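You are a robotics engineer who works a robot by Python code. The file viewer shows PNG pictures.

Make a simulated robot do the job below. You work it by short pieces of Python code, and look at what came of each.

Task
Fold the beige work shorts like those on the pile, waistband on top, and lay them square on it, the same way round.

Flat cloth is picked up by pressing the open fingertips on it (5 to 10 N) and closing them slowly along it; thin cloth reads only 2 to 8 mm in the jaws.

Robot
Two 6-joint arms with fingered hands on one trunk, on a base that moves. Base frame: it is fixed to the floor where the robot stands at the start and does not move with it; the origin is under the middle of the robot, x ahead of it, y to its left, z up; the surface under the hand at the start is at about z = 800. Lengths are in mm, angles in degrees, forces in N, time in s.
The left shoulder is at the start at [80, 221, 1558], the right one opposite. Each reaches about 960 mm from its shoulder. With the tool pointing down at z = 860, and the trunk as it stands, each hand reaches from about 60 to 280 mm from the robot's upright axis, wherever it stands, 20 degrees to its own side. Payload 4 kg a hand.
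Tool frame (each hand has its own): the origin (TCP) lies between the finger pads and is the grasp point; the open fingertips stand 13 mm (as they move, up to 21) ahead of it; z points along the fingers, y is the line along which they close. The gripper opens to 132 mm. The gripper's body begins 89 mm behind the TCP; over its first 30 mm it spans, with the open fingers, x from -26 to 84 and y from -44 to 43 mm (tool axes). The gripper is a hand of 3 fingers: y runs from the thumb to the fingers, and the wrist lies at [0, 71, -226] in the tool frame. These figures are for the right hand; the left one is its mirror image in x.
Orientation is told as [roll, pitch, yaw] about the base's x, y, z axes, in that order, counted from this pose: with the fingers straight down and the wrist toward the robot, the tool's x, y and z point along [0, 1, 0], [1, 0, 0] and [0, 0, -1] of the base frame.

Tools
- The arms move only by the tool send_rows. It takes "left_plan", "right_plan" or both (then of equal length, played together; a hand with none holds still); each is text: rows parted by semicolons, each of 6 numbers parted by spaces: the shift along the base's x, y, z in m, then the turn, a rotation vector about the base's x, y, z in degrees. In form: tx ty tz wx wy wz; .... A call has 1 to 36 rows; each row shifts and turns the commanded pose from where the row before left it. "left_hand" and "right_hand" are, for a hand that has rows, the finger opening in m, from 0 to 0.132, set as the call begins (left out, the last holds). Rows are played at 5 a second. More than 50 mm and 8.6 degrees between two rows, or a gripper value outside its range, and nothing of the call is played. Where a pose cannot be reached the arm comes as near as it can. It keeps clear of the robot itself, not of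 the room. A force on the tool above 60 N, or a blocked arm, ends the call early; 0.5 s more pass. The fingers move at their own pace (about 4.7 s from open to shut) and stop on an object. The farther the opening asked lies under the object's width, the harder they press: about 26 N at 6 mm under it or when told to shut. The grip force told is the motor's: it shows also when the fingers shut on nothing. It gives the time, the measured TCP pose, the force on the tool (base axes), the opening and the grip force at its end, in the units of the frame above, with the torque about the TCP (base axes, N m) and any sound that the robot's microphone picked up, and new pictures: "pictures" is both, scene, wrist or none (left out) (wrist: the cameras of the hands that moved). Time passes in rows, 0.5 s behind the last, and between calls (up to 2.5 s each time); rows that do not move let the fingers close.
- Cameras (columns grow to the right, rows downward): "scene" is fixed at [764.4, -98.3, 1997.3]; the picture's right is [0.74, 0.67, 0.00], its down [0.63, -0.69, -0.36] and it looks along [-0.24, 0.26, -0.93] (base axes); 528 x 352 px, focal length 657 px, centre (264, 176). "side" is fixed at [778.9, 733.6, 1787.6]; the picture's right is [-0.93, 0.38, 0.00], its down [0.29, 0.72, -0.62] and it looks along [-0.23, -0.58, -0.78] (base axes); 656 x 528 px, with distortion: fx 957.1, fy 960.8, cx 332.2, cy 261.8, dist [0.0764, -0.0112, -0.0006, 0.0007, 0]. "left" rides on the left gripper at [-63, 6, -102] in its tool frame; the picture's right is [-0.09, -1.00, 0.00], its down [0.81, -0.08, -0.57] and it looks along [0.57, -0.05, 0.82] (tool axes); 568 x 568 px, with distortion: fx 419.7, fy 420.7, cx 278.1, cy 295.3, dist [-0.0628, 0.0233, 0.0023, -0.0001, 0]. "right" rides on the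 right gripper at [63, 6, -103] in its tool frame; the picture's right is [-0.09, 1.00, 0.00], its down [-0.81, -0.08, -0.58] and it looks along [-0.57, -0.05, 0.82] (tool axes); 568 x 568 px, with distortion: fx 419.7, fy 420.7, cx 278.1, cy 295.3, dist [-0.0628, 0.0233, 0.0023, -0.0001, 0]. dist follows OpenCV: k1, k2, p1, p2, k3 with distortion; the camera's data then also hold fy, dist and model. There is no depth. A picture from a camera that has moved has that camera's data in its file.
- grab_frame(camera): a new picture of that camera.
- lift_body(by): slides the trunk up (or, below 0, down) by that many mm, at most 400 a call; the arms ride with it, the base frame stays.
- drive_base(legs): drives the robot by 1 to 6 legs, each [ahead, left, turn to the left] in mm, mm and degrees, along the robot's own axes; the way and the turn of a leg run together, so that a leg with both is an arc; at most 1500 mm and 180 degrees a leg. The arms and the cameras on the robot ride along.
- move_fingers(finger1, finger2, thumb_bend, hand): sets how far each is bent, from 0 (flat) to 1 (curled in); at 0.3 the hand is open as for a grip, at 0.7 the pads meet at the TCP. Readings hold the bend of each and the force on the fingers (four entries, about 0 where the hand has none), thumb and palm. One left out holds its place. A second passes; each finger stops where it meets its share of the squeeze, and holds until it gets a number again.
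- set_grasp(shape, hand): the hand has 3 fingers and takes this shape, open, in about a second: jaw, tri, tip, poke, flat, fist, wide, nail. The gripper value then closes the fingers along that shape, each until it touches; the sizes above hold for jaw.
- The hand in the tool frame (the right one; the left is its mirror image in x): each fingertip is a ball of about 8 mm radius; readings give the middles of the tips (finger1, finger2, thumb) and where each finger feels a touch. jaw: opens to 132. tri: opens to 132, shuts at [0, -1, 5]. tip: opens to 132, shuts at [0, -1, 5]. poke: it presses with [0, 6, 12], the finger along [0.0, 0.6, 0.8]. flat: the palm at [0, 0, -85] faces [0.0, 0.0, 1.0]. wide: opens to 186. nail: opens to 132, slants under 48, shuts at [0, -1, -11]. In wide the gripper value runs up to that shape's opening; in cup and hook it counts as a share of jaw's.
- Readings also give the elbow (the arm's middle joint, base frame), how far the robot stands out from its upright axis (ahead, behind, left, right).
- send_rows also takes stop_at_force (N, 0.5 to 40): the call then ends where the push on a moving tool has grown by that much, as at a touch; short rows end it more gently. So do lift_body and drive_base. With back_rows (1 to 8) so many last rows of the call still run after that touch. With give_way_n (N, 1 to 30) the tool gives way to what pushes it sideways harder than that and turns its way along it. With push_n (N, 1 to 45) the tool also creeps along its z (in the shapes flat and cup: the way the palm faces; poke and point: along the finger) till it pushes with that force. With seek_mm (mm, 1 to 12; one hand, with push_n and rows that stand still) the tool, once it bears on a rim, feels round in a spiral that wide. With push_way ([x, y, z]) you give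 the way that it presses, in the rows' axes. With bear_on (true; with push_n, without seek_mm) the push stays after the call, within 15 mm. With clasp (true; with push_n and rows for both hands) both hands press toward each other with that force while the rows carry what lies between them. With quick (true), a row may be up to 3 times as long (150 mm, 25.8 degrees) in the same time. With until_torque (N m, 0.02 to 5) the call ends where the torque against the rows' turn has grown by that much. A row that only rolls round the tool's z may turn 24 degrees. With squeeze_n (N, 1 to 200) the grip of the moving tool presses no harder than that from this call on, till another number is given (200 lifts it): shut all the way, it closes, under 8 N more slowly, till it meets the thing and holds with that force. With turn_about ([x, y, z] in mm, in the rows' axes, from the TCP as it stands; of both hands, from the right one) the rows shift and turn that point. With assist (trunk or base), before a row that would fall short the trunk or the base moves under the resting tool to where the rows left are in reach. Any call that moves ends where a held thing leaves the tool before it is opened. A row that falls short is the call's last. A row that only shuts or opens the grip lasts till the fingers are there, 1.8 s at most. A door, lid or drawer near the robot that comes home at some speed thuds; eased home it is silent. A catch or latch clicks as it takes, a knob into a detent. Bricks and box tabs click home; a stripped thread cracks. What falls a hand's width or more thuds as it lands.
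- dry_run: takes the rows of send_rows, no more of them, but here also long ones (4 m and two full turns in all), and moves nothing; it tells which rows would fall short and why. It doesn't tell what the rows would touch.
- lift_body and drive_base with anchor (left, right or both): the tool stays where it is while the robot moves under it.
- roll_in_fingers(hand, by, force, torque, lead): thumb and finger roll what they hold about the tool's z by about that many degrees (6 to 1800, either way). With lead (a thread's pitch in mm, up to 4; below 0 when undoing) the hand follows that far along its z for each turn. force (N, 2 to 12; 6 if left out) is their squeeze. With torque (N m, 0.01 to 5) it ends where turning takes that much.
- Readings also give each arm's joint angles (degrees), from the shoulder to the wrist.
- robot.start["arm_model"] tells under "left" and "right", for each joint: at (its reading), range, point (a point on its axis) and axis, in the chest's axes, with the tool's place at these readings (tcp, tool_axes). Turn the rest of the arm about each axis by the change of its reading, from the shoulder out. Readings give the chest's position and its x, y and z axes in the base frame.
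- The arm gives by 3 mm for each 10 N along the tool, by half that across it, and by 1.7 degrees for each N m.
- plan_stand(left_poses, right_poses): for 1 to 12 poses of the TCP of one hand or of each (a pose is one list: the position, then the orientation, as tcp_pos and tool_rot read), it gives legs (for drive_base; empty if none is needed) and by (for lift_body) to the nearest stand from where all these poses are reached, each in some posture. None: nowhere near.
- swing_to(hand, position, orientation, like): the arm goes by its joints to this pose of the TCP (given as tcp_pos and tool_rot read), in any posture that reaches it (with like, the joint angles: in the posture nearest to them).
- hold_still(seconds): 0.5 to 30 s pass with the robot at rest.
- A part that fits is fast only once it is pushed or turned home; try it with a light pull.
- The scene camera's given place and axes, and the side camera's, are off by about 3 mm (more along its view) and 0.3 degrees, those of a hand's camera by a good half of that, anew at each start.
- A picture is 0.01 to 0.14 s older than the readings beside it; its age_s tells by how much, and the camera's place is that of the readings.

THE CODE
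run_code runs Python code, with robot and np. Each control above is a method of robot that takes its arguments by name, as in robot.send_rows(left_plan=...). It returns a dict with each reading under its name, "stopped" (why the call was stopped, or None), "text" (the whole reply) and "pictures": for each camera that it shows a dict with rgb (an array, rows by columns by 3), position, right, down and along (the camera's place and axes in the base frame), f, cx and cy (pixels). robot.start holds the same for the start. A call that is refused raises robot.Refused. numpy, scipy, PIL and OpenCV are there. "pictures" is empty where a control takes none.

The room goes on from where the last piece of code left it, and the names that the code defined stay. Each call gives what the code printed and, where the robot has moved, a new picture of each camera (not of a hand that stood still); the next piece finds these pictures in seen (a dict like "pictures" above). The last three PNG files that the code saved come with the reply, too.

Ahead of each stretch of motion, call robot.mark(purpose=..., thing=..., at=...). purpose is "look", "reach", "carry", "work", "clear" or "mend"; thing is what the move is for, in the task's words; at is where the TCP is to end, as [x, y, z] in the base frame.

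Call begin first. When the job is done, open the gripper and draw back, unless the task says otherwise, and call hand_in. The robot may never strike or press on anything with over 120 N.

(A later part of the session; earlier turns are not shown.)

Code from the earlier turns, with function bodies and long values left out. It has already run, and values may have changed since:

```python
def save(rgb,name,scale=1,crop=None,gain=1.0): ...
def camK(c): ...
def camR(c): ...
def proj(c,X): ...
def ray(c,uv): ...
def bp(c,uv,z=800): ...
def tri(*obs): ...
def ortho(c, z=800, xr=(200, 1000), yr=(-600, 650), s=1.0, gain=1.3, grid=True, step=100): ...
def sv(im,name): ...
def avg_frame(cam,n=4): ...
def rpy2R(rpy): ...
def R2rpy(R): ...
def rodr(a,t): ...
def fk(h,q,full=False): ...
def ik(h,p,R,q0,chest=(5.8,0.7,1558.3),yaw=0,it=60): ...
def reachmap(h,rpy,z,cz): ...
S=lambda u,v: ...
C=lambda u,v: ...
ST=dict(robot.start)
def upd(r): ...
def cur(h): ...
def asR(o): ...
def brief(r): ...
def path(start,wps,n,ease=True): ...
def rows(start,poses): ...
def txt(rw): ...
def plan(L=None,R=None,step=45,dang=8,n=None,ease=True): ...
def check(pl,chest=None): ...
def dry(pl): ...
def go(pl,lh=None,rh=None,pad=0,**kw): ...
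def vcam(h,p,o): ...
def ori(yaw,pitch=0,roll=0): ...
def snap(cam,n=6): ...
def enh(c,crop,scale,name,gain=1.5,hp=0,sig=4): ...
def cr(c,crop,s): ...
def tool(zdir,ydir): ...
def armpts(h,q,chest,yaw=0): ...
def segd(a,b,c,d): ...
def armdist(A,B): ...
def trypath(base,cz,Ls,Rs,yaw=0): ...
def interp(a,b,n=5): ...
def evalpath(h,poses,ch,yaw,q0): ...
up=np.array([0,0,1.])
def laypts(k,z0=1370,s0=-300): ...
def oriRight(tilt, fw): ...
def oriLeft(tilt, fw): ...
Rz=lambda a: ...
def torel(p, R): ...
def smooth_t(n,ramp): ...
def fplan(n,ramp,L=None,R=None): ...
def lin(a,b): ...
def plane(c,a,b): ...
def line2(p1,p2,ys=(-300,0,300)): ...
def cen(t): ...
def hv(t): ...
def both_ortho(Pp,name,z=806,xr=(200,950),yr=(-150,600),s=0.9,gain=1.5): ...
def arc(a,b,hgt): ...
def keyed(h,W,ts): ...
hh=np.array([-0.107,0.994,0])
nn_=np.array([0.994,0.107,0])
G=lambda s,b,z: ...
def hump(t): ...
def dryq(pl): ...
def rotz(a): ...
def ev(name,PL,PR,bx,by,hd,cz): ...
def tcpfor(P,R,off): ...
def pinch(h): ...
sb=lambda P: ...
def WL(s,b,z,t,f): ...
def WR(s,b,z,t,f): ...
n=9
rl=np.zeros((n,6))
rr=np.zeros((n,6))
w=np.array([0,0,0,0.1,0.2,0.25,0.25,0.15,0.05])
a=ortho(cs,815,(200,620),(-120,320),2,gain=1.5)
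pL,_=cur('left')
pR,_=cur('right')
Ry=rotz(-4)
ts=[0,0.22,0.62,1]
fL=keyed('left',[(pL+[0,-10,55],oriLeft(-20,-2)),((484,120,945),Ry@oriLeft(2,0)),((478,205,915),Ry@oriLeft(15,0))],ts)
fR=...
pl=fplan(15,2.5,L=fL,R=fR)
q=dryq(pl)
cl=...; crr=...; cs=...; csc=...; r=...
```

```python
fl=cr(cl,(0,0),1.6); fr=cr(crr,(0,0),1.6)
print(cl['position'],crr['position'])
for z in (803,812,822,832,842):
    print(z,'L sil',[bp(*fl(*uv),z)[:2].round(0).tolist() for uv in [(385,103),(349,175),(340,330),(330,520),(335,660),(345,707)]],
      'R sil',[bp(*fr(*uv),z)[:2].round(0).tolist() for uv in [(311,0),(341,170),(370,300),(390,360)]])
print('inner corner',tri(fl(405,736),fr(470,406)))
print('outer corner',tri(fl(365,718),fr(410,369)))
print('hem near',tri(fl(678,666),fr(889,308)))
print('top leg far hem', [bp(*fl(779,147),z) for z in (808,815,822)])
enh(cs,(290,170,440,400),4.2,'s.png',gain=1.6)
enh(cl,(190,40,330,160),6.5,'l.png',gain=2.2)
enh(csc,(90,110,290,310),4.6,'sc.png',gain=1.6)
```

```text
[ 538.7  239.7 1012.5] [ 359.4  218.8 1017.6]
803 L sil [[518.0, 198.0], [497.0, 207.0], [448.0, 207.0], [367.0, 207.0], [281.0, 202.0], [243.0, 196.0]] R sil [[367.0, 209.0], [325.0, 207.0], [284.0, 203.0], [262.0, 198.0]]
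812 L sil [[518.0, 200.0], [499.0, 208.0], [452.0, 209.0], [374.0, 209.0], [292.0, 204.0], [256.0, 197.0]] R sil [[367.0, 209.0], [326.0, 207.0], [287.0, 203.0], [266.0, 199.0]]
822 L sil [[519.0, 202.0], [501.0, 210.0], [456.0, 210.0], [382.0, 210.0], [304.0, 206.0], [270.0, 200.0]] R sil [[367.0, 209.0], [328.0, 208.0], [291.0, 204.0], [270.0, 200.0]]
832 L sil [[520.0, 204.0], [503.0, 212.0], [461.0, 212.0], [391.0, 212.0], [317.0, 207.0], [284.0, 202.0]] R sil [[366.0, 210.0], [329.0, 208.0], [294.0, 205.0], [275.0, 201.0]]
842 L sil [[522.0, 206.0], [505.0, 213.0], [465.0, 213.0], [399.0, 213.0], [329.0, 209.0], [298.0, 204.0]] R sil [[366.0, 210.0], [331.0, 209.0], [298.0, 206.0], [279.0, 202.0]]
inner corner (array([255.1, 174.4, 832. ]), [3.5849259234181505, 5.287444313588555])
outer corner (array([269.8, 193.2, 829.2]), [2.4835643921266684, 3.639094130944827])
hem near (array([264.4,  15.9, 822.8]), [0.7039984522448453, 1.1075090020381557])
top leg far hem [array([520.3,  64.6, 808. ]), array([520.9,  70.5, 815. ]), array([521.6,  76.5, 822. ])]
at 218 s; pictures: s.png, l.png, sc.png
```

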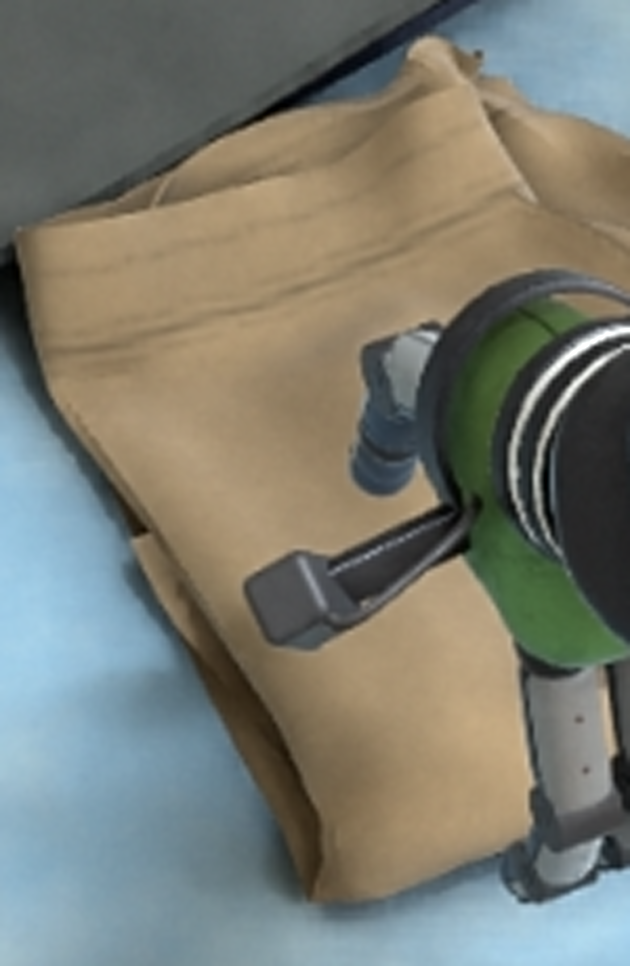

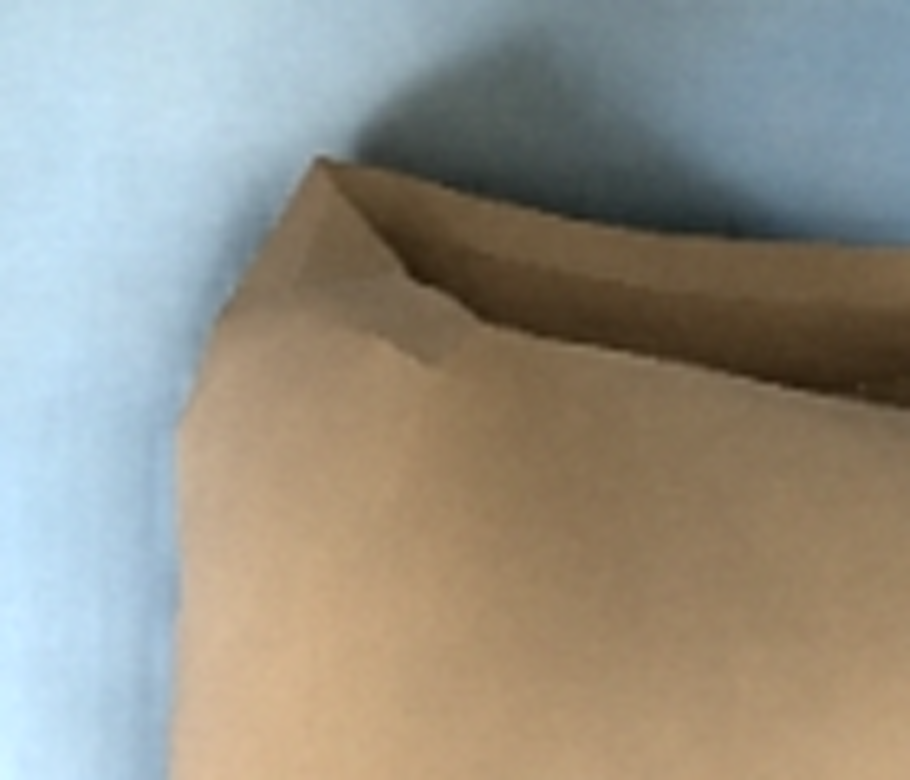

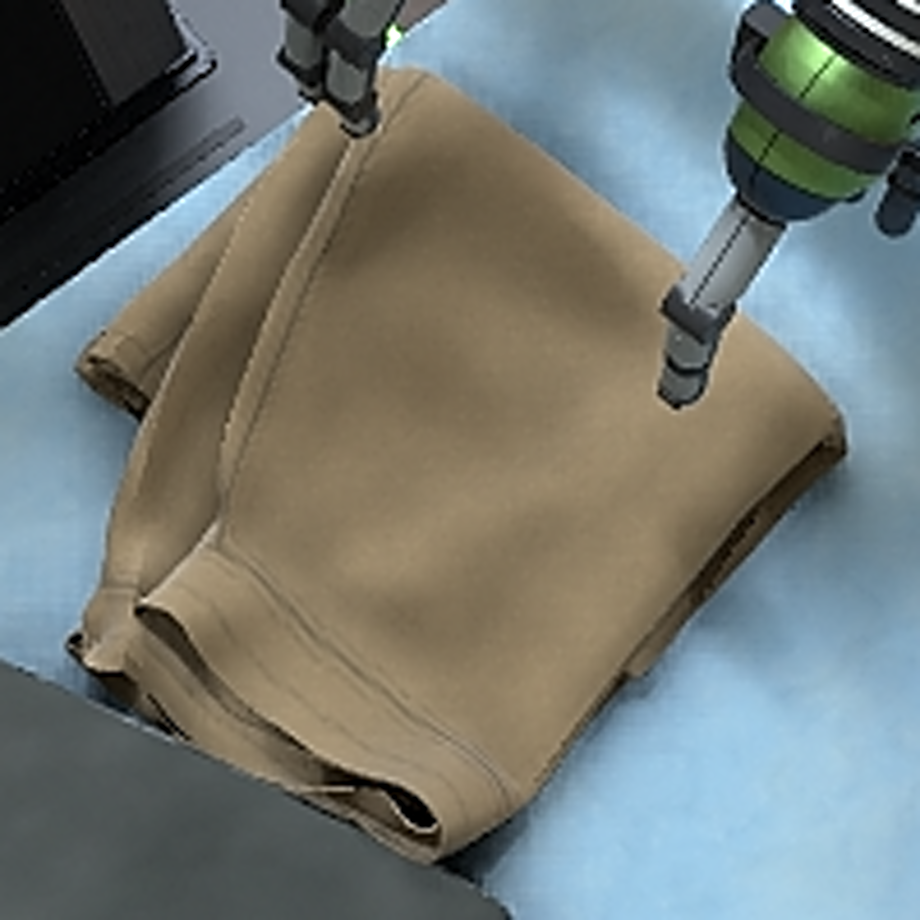

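```python
print({k:v for k,v in ST.items() if k not in('text',) and ('stand' in k or 'out' in k)})
F1=np.array([552,-34,0.]); F2=np.array([295,-113,0.])
ang=17.6; e_=np.array([np.cos(np.radians(ang)),np.sin(np.radians(ang)),0]); d_=np.array([e_[1],-e_[0],0])
Pp=lambda t,c,z:F1+d_*t-e_*c+up*z
Rq=rotz(ang-6.14)
qL=np.array(ST['left_joint angles']); qR=np.array(ST['right_joint angles'])
def ev2(PLs,PRs,bx,by,hd,cz):
    ch=(bx+4,by,cz)
    PLs=[PLs[0]]*3+PLs; PRs=[PRs[0]]*3+PRs
    _,_,al,ql=evalpath('left',PLs[:3],ch,hd-0.2,qL); _,_,ar,qr=evalpath('right',PRs[:3],ch,hd-0.2,qR)
    wl,ml,al,ql=evalpath('left',PLs[3:],ch,hd-0.2,np.insert(ql[-1],2,0)); wr,mr,ar,qr=evalpath('right',PRs[3:],ch,hd-0.2,np.insert(qr[-1],2,0))
    print(f"{bx,by,hd,cz}: err {wl:.0f} {wr:.0f} marg {ml:.0f} {mr:.0f} dist {min(armdist(a,b) for a,b in zip(al,ar)):.0f} L {ql[0].round(0)} {ql[-1].round(0)} R {qr[0].round(0)} {qr[-1].round(0)}")
us=np.linspace(0,1,7)
PLs=[(Pp(300-255*u,35,1065-210*u),Rq@oriLeft(10+18*u,10-10*u)) for u in us]
PRs=[(Pp(300-255*u,215,1065-210*u),Rq@oriRight(-10-15*u,8-8*u)) for u in us]
for cz in (1483.5,1583.5):
  for bx,by,hd in ((-29,119,-7.5),(-35,0,-7.5),(-45,-100,-7.5),(-55,-180,-7.5),(-60,-250,-7.5),(-45,-100,-17),(-45,-150,3)):
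    ev2(PLs,PRs,bx,by,hd,cz)
```

```text
{'stands out': [570.0, 290.0, 340.0, 320.0], "left joints allow a turn about the tool's z of": [30.0, -70.0], "right joints allow a turn about the tool's z of": [30.0, -60.0]}
(-29, 119, -7.5, 1483.5): err 49 177 marg -16 0 dist 144 L [-43.  73.   2.  17. -25. 146.] [-25.  18.  58.  72. -39.  95.] R [  32.   25.   97.   34. -115.   53.] [ -7.  -8. 101.  14. -98.  74.]
(-35, 0, -7.5, 1483.5): err 0 151 marg 29 0 dist 124 L [-36.  48.  51.  19. -51. 143.] [-11.  10.  70.  70. -53.  93.] R [  19.   17.  109.   39. -115.   69.] [-27.  -4.  97.  15. -93.  92.]
(-45, -100, -7.5, 1483.5): err 0 105 marg 33 0 dist 126 L [-28.  36.  71.  23. -62. 139.] [  3.   8.  72.  70. -66.  89.] R [   6.   14.  113.   39. -115.   81.] [-40.   4.  88.  15. -89. 105.]
(-55, -180, -7.5, 1483.5): err 0 63 marg 38 0 dist 144 L [-21.  30.  81.  28. -68. 134.] [ 14.  10.  69.  70. -75.  84.] R [  -6.   14.  112.   38. -115.   89.] [-48.  13.  77.  14. -84. 111.]
(-60, -250, -7.5, 1483.5): err 0 27 marg 32 0 dist 146 L [-14.  27.  87.  32. -74. 129.] [ 23.  13.  65.  69. -83.  80.] R [ -15.   15.  111.   36. -115.   96.] [-53.  22.  63.  14. -79. 116.]
(-45, -100, -17, 1483.5): err 0 84 marg 31 0 dist 135 L [-19.  30.  82.  22. -66. 141.] [ 15.   2.  79.  70. -68.  89.] R [  -6.   19.  105.   38. -115.   80.] [-47.  10.  81.  15. -88. 102.]
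(-45, -150, 3, 1483.5): err 0 102 marg 39 0 dist 125 L [-34.  39.  67.  27. -62. 133.] [ -3.  15.  63.  71. -69.  85.] R [  12.    7.  121.   40. -115.   86.] [-37.   3.  90.  14. -87. 112.]
(-29, 119, -7.5, 1583.5): err 90 69 marg -13 0 dist 171 L [-43.  50.  34.  15. -30. 148.] [-25.  37.   7. 115. -39.  42.] R [  31.   20.   85.   27. -115.   42.] [ -7.  -5.  81.  14. -81.  69.]
(-35, 0, -7.5, 1583.5): err 0 49 marg 4 0 dist 158 L [-36.  53.  22.  30. -30. 129.] [-11.  21.  33.  91. -49.  62.] R [  18.   11.   97.   31. -115.   57.] [-27.  -1.  76.  16. -76.  88.]
(-45, -100, -7.5, 1583.5): err 0 9 marg 20 0 dist 173 L [-28.  35.  56.  28. -47. 130.] [  3.  18.  38.  82. -60.  63.] R [   5.    8.  102.   33. -115.   69.] [-40.   8.  66.  15. -71. 100.]
(-55, -180, -7.5, 1583.5): err 0 0 marg 15 4 dist 177 L [-21.  28.  68.  32. -55. 125.] [ 14.  22.  33.  78. -68.  59.] R [  -6.    8.  102.   33. -111.   79.] [-48.  19.  51.  15. -65. 106.]
(-60, -250, -7.5, 1583.5): err 0 0 marg 0 9 dist 168 L [-14.  24.  75.  35. -61. 120.] [ 23.  30.  18.  75. -74.  51.] R [ -15.    9.  100.   32. -106.   86.] [-53.  33.  27.  17. -54. 109.]
(-45, -100, -17, 1583.5): err 0 0 marg 32 1 dist 178 L [-19.  27.  69.  26. -52. 134.] [ 15.  11.  50.  79. -63.  67.] R [  -6.   13.   94.   32. -114.   70.] [-47.  15.  57.  16. -70.  97.]
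(-45, -150, 3, 1583.5): err 6 2 marg -9 0 dist 177 L [-34.  38.  51.  33. -48. 123.] [ -3.  35.   9.  87. -62.  48.] R [  11.    1.  110.   33. -115.   74.] [-37.   6.  69.  15. -70. 108.]
at 218 s; pictures: none, as the robot has not moved
```

```python
print('post side',bp(cs,(583,77),0)); print('post right cam',bp(crr,(437,328),0), bp(crr,(450,490),0))
print('wall foot side',[bp(cs,uv,0).round(0) for uv in [(457,88),(560,65),(650,53)]])
print('red thing',bp(crr,(143,408),0),bp(crr,(74,450),0),bp(crr,(208,453),0))
print('base outline', [ (bp(crr,uv,z)-np.array([-29.4,118.8,0])).round(0) for z in (150,250) for uv in [(143,256),(152,305),(196,334),(362,250),(340,312)]])
for z in (150,250): print(z,[ (bp(csc,uv,z)-np.array([-29.4,118.8,0])).round(0) for uv in [(16,160),(37,213),(125,78),(155,92)]])
enh(cs,(400,0,656,330),3,'s.png',gain=2.0)
enh(csc,(0,0,264,250),3.6,'sc.png',gain=2.0)
c0=robot.start['pictures']; print(list(c0))
enh(c0['scene'],(0,0,528,352),2,'sc0.png',gain=1.8)
```

```text
post side [-655.2 -932.     0. ]
post right cam [-597.4 -517.3    0. ] [-1747.6  -795.9    -0. ]
wall foot side [array([ -311., -1026.,    -0.]), array([ -622., -1001.,     0.]), array([-882., -947.,    0.])]
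red thing [-701.6  525.    -0. ] [-839.8  795.6   -0. ] [-1006.    355.3     0. ]
base outline [array([-45., 249., 150.]), array([-178.,  259.,  150.]), array([-288.,  171.,  150.]), array([-119., -270.,  150.]), array([-300., -217.,  150.]), array([  5., 232., 250.]), array([-113.,  240.,  250.]), array([-210.,  163.,  250.]), array([ -61., -227.,  250.]), array([-221., -180.,  250.])]
150 [array([-276., -164.,  150.]), array([-100., -232.,  150.]), array([-239.,  254.,  150.]), array([-132.,  283.,  150.])]
250 [array([-218., -167.,  250.]), array([ -51., -231.,  250.]), array([-183.,  228.,  250.]), array([-82., 256., 250.])]
['scene', 'right', 'left', 'side']
at 218 s; pictures: s.png, sc.png, sc0.png
```

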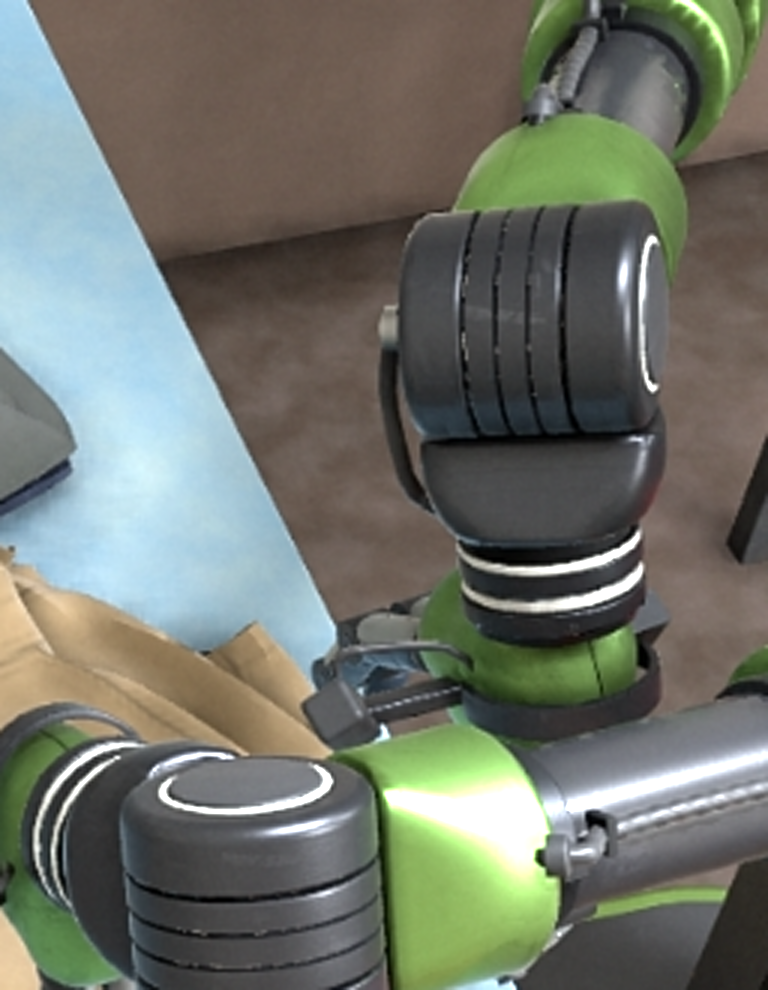

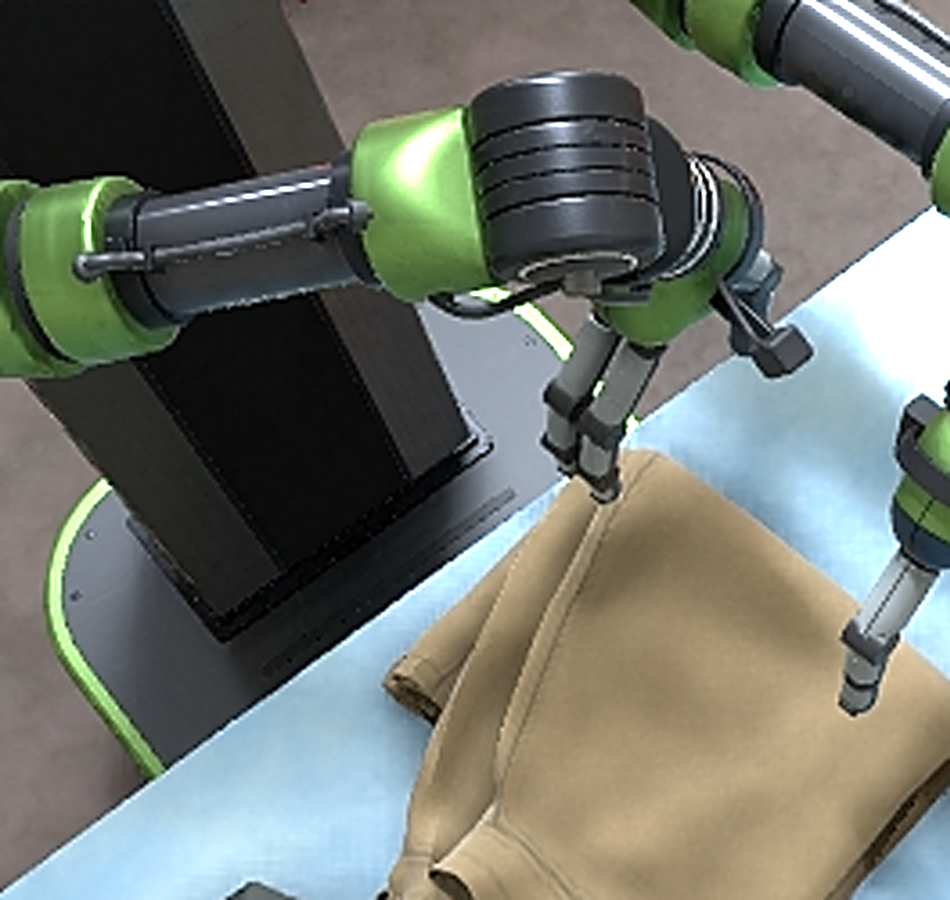

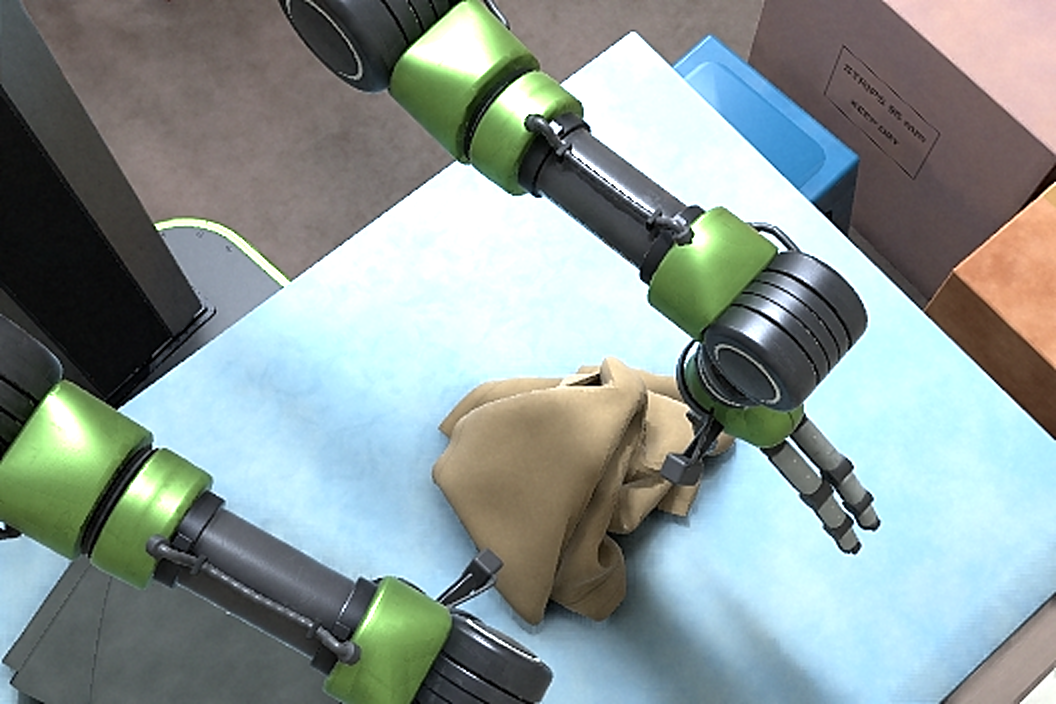

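```python
RL=Ry@oriLeft(6,1); RR=Ry@oriRight(-6,3)
pl=plan(L=[(np.array([475,194,858.]),RL)],R=[(np.array([302,187,858.]),RR)],step=12,dang=3,n=7)
q=dryq(pl); print(q)
if 'short' not in q:
    r=go(pl,lh=0.058,rh=0.058)
    for h in('left','right'):
        p,R=cur(h); print(h,[(p+R@np.array(t)).round(0) for t in ST[h+'_fingertips']])
    pl=plan(L=[(np.array([475,193,808.]),RL)],R=[(np.array([302,186,808.]),RR)],step=5,ease=False)
    r=go(pl,stop_at_force=5)
    for h in('left','right'):
        p,R=cur(h); print(h,[(p+R@np.array(t)).round(0) for t in ST[h+'_fingertips']])
    cl=snap('left'); crr=snap('right')
    enh(cl,(0,0,568,568),1.6,'l.png',gain=1.6)
    enh(crr,(0,0,568,568),1.6,'r.png',gain=1.6)
```

```text
every row is in reach
time=220.0; stopped=None; left_tcp_pos=[474.9, 193.5, 858.4]; left_tool_rot=[-0.9, 6.2, 92.1]; left_ft_force=[-1.9, -0.9, 1.5]; left_gripper_width=57.4; left_finger_force=0.0; left_joint angles=[1.9, 1.0, 0.0, 89.7, 45.8, -84.1, 95.4]; right_tcp_pos=[301.7, 186.6, 858.0]; right_tool_rot=[2.9, -6.1, -88.0]; right_ft_force=[-0.4, 0.0, 0.1]; right_gripper_width=57.8; right_finger_force=0.2; right_joint angles=[-50.7, -2.2, 0.0, 95.7, 24.9, -69.8, 126.0]; chest position=[-25.6, 119.1, 1483.5]; robot x, y, heading=[-29.4, 118.8, -7.5]
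left [array([486., 230., 849.]), array([462., 229., 850.]), array([477., 155., 859.])]
right [array([315., 150., 858.]), array([291., 148., 856.]), array([301., 224., 850.])]
time=222.7; stopped=stopped in row 11 (left hand): the force on the tool changed by as much as was asked; the commanded pose now lies on the row's line, as far along as the tool got; left_tcp_pos=[475.5, 192.6, 819.1]; left_tool_rot=[-0.9, 6.4, 92.1]; left_ft_force=[-1.8, -1.3, 4.1]; left_gripper_width=58.1; left_finger_force=0.1; left_joint angles=[1.9, 2.2, 0.0, 81.8, 46.7, -79.4, 90.5]; right_tcp_pos=[301.9, 186.5, 819.5]; right_tool_rot=[3.0, -6.1, -87.7]; right_ft_force=[-1.3, 0.0, 2.7]; right_gripper_width=58.1; right_finger_force=0.0; right_joint angles=[-50.6, -1.6, 0.0, 88.6, 26.2, -64.0, 122.6]; chest position=[-25.5, 119.4, 1483.4]; robot x, y, heading=[-29.4, 118.8, -7.5]
left [array([486., 229., 810.]), array([462., 228., 811.]), array([477., 154., 819.])]
right [array([316., 150., 819.]), array([292., 148., 818.]), array([301., 224., 811.])]
at 223 s; pictures: scene, right, left, side, l.png, r.png
```

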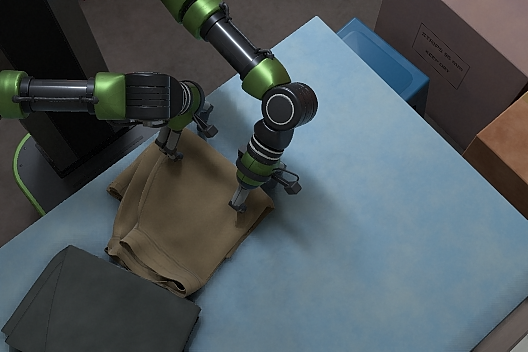

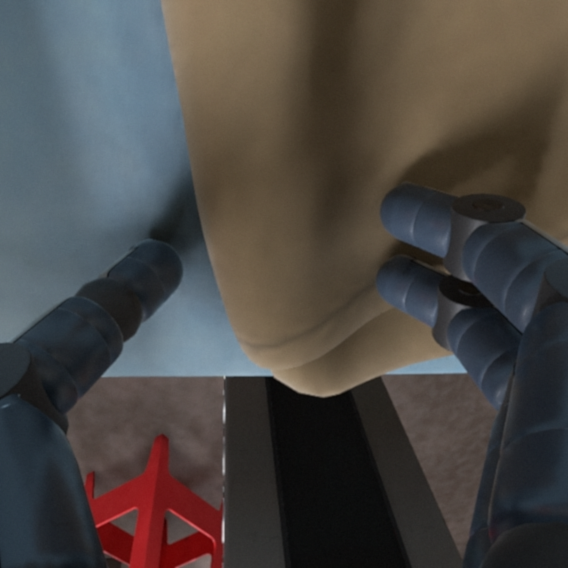

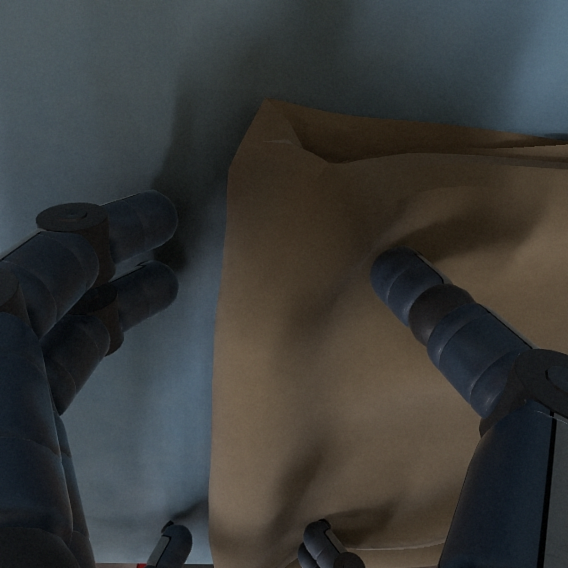

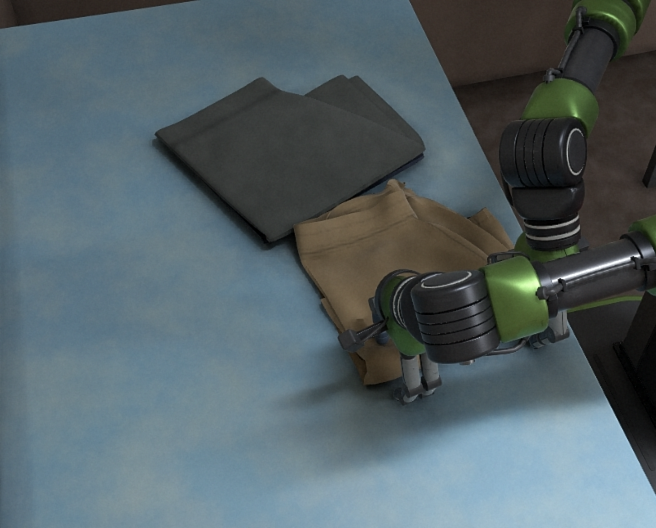

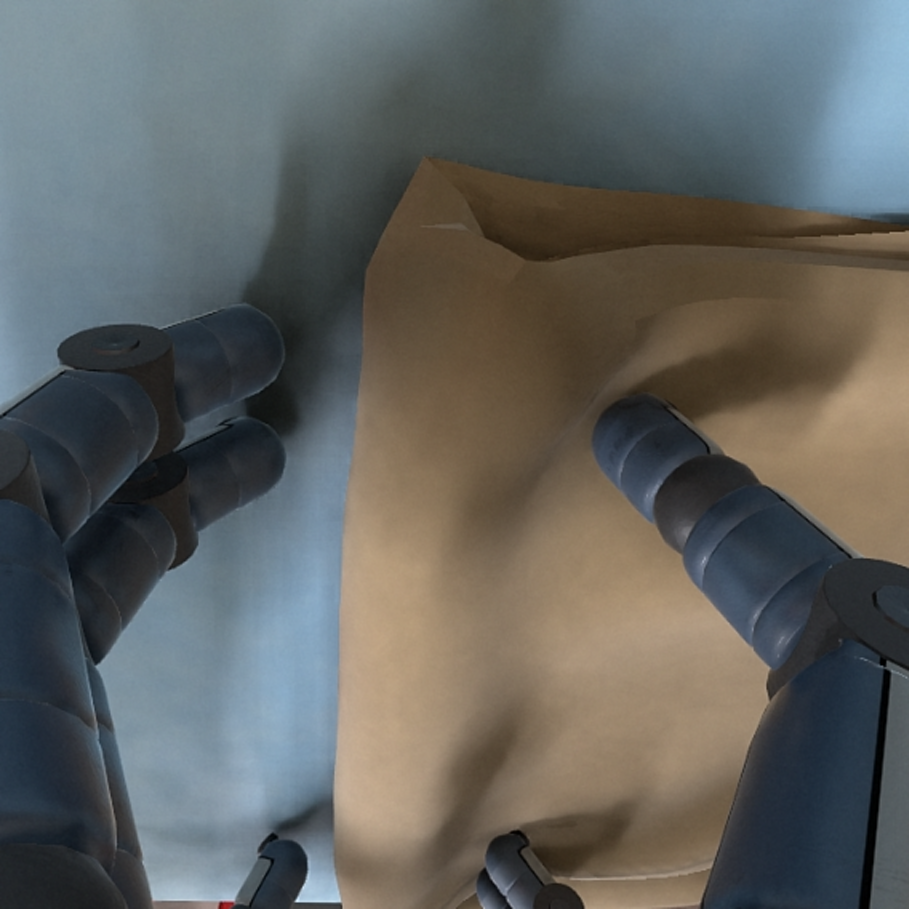

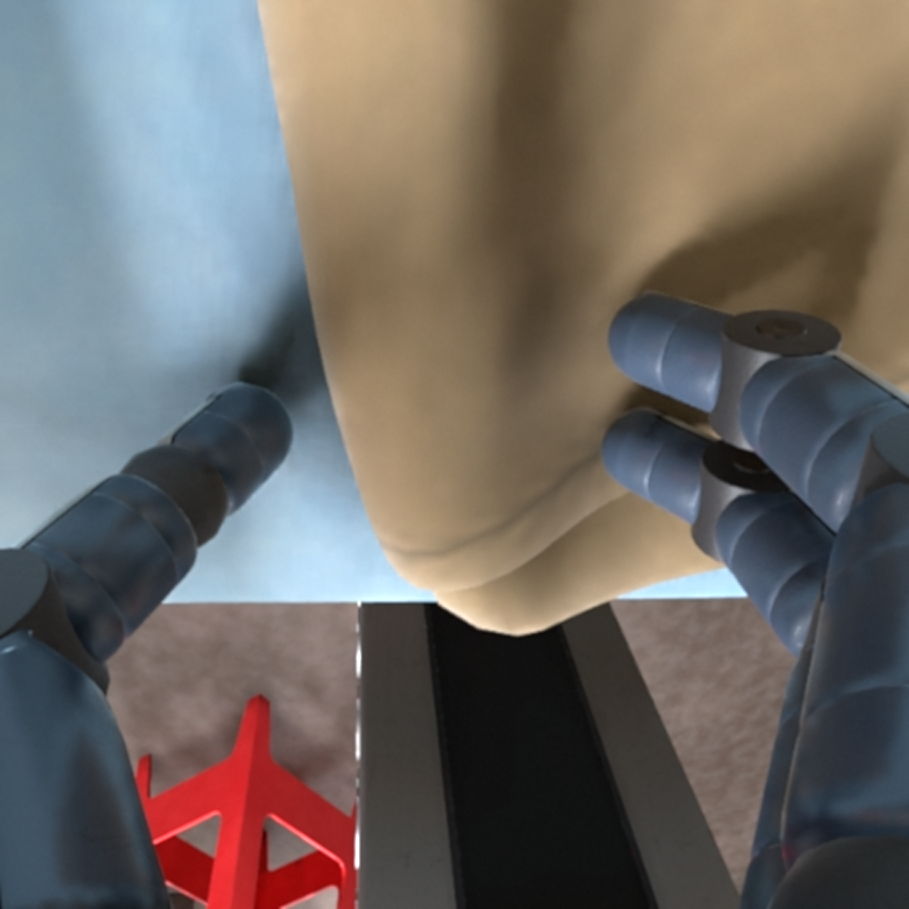

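```python
rw=np.zeros((16,6)); hy=Ry@hh
rw[0:11,:3]=-hy*0.0022
r=upd(robot.send_rows(left_plan=txt(rw),right_plan=txt(rw),left_hand=0.0,right_hand=0.0,push_n=5)); brief(r)
for h in('left','right'):
    p,R=cur(h); print(h,[(p+R@np.array(t)).round(0) for t in ST[h+'_fingertips']],ST[h+'_bend'])
cl=snap('left'); crr=snap('right'); csc=snap('scene')
enh(cl,(0,0,568,568),1.6,'l.png',gain=1.8)
enh(crr,(0,0,568,568),1.6,'r.png',gain=1.6)
b=ortho(csc,815,(200,620),(-120,320),2,gain=1.6); sv(b,'b.png')
```

```text
time=226.4; stopped=None; left_tcp_pos=[475.6, 169.7, 821.7]; left_tool_rot=[-0.9, 6.3, 92.1]; left_ft_force=[-2.9, 1.3, 5.6]; left_gripper_width=13.7; left_finger_force=26.3; left_joint angles=[-1.5, 2.7, 0.0, 81.6, 46.4, -77.2, 93.0]; right_tcp_pos=[303.8, 162.8, 823.6]; right_tool_rot=[3.3, -5.9, -87.7]; right_ft_force=[0.8, -0.1, 6.5]; right_gripper_width=9.1; right_finger_force=26.1; right_joint angles=[-47.6, -4.0, 0.0, 91.7, 27.3, -65.8, 119.7]; chest position=[-26.8, 119.3, 1483.5]; robot x, y, heading=[-29.4, 118.8, -7.5]
left [array([487., 169., 817.]), array([464., 170., 819.]), array([476., 146., 823.])] [0.73, 0.73, 0.59]
right [array([316., 159., 820.]), array([292., 155., 819.]), array([303., 178., 819.])] [0.71, 0.71, 0.64]
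at 228 s; pictures: scene, right, left, side, l.png, r.png, b.png
```

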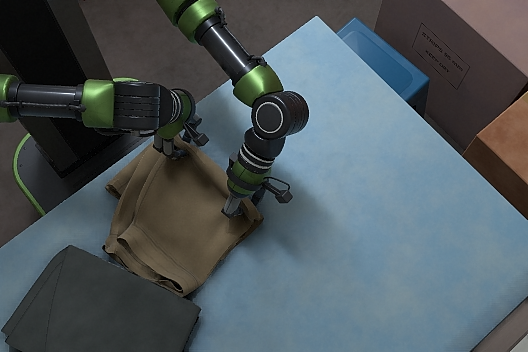

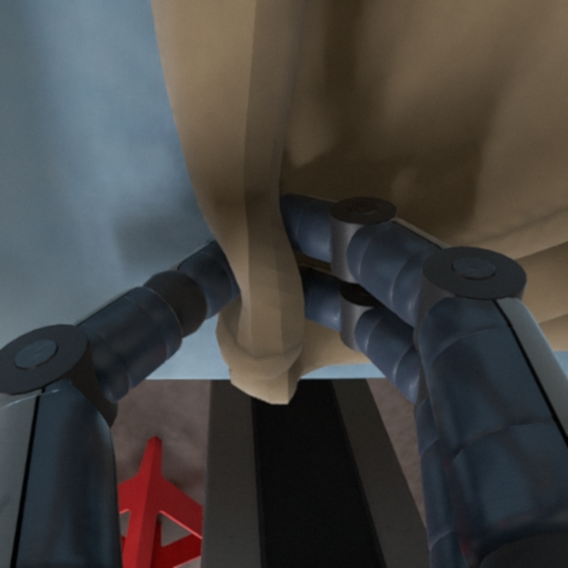

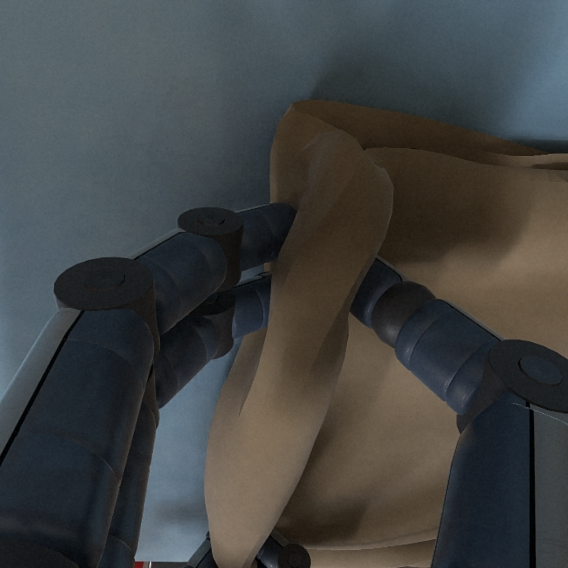

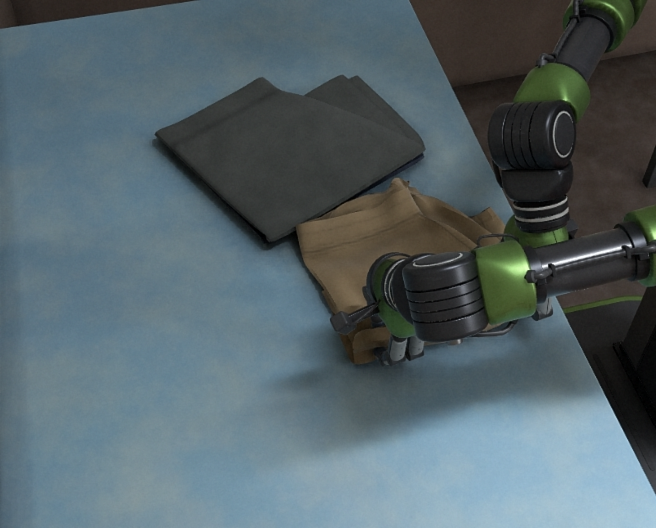

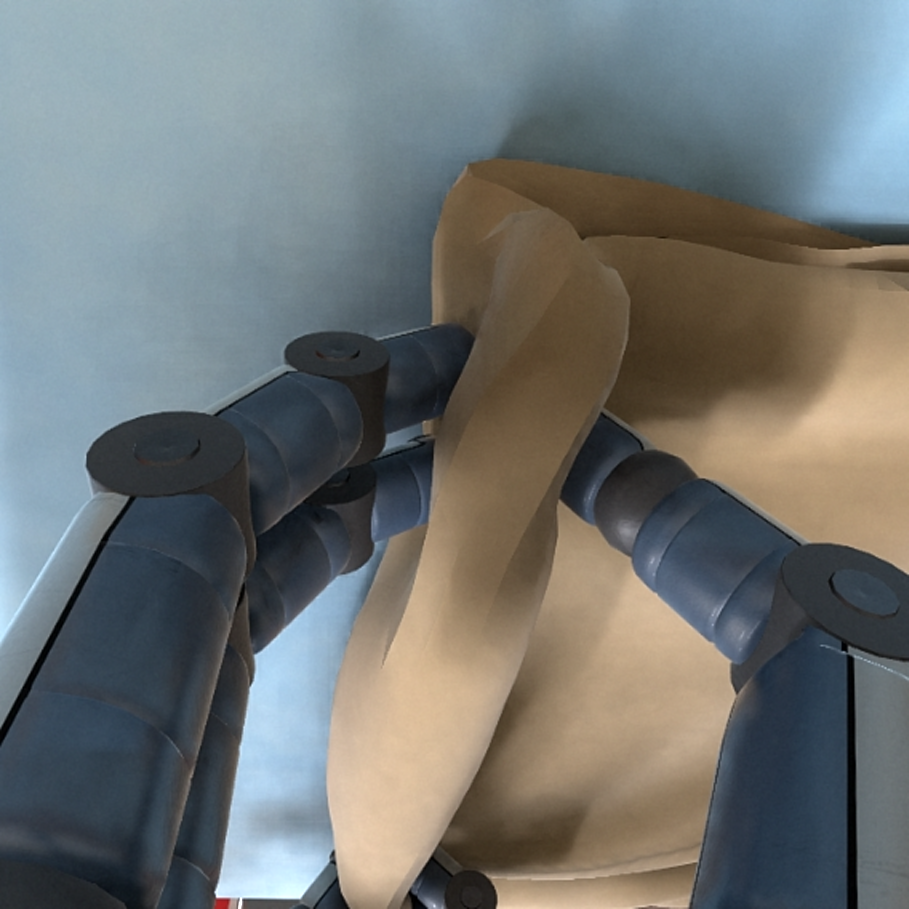

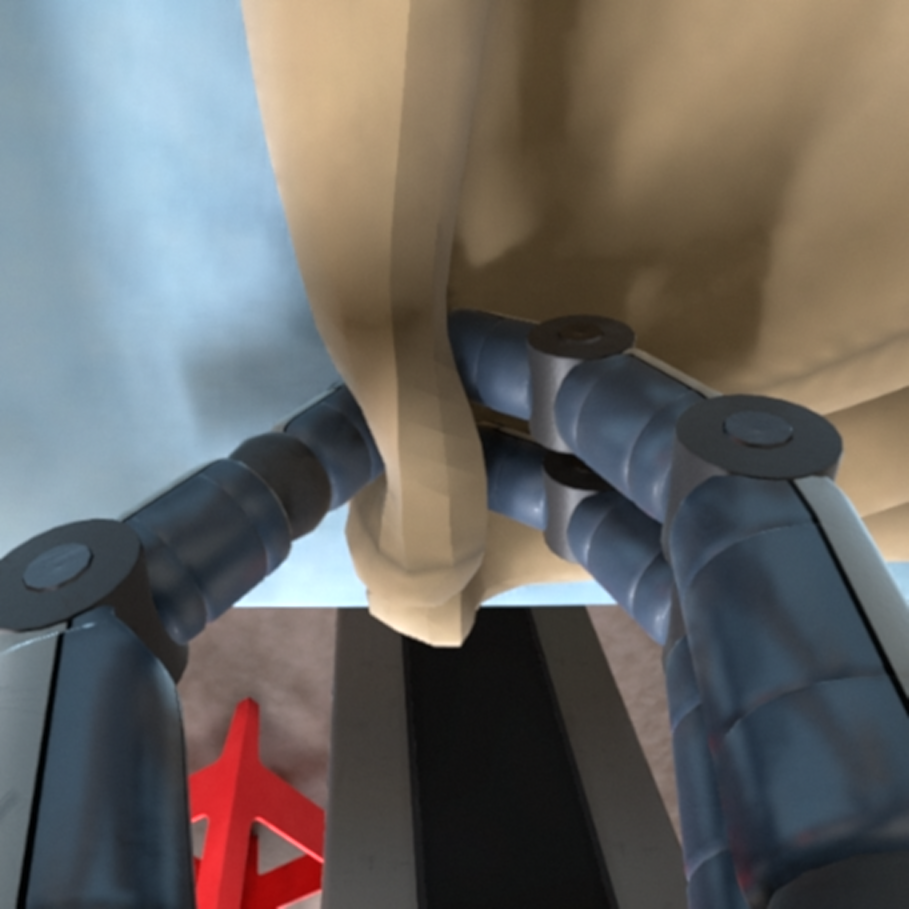

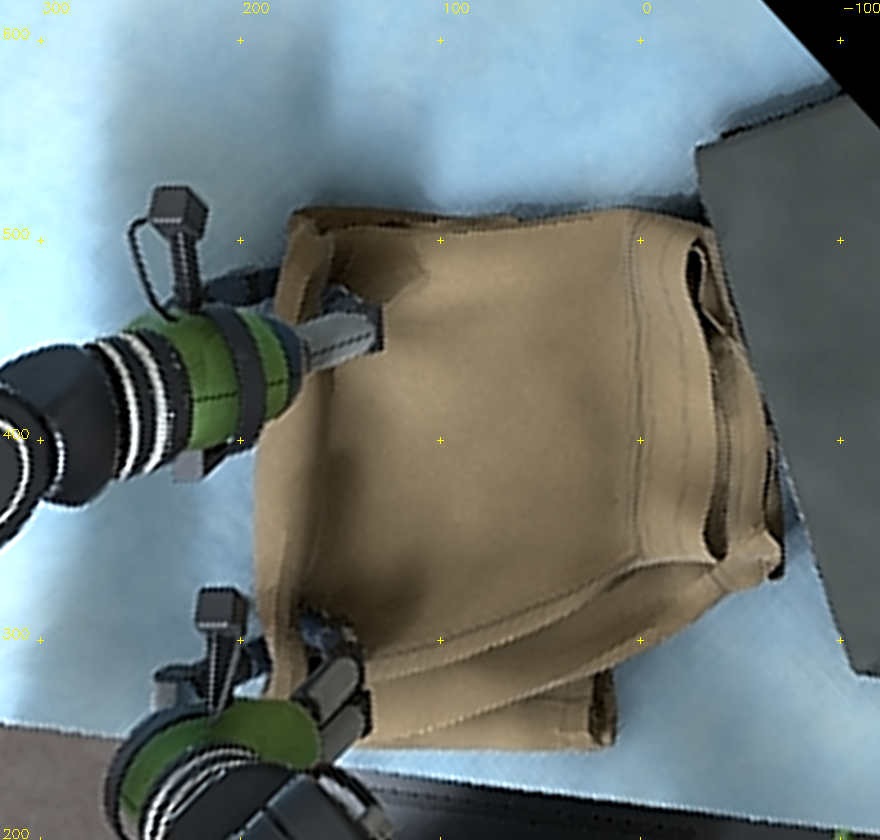

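```python
pL,RL=cur('left'); pR,RR=cur('right')
dl=lambda y,z:-hy*y+up*z
fL=keyed('left',[(pL+dl(8,35),RL),(pL+dl(75,143)+[1,0,0],RL)],[0,0.25,1])
fR=keyed('right',[(pR+dl(8,33),RR),(pR+dl(75,141)+[-1,0,0],RR)],[0,0.25,1])
pl=fplan(12,3,L=fL,R=fR); q=dryq(pl); print(q)
if 'short' not in q:
    robot.mark(purpose='carry',thing='folded beige work shorts onto the pile',at=[533,-88,852])
    r=go(pl)
    cl=snap('left'); crr=snap('right'); cs=snap('side'); csc=snap('scene')
    enh(cl,(0,0,568,568),1.6,'l.png',gain=1.6)
    enh(crr,(0,0,568,568),1.6,'r.png',gain=1.6)
    enh(cs,(240,110,600,400),2.7,'s.png',gain=1.6)
```

```text
left max step 19.9 0.0
right max step 20.1 0.0
every row is in reach
time=233.4; stopped=None; left_tcp_pos=[479.7, 93.8, 963.5]; left_tool_rot=[-1.0, 6.0, 92.0]; left_ft_force=[-4.0, -0.9, -0.4]; left_gripper_width=12.9; left_finger_force=26.0; left_joint angles=[-12.0, 5.9, 0.0, 101.7, 41.6, -86.8, 116.9]; right_tcp_pos=[304.5, 86.6, 962.1]; right_tool_rot=[3.1, -5.9, -87.7]; right_ft_force=[1.7, -0.1, -0.1]; right_gripper_width=8.7; right_finger_force=25.9; right_joint angles=[-36.7, -9.4, 0.0, 120.3, 28.8, -91.4, 121.2]; chest position=[-25.5, 118.5, 1483.5]; robot x, y, heading=[-29.4, 118.8, -7.5]
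at 234 s; pictures: scene, right, left, side, l.png, r.png, s.png
```

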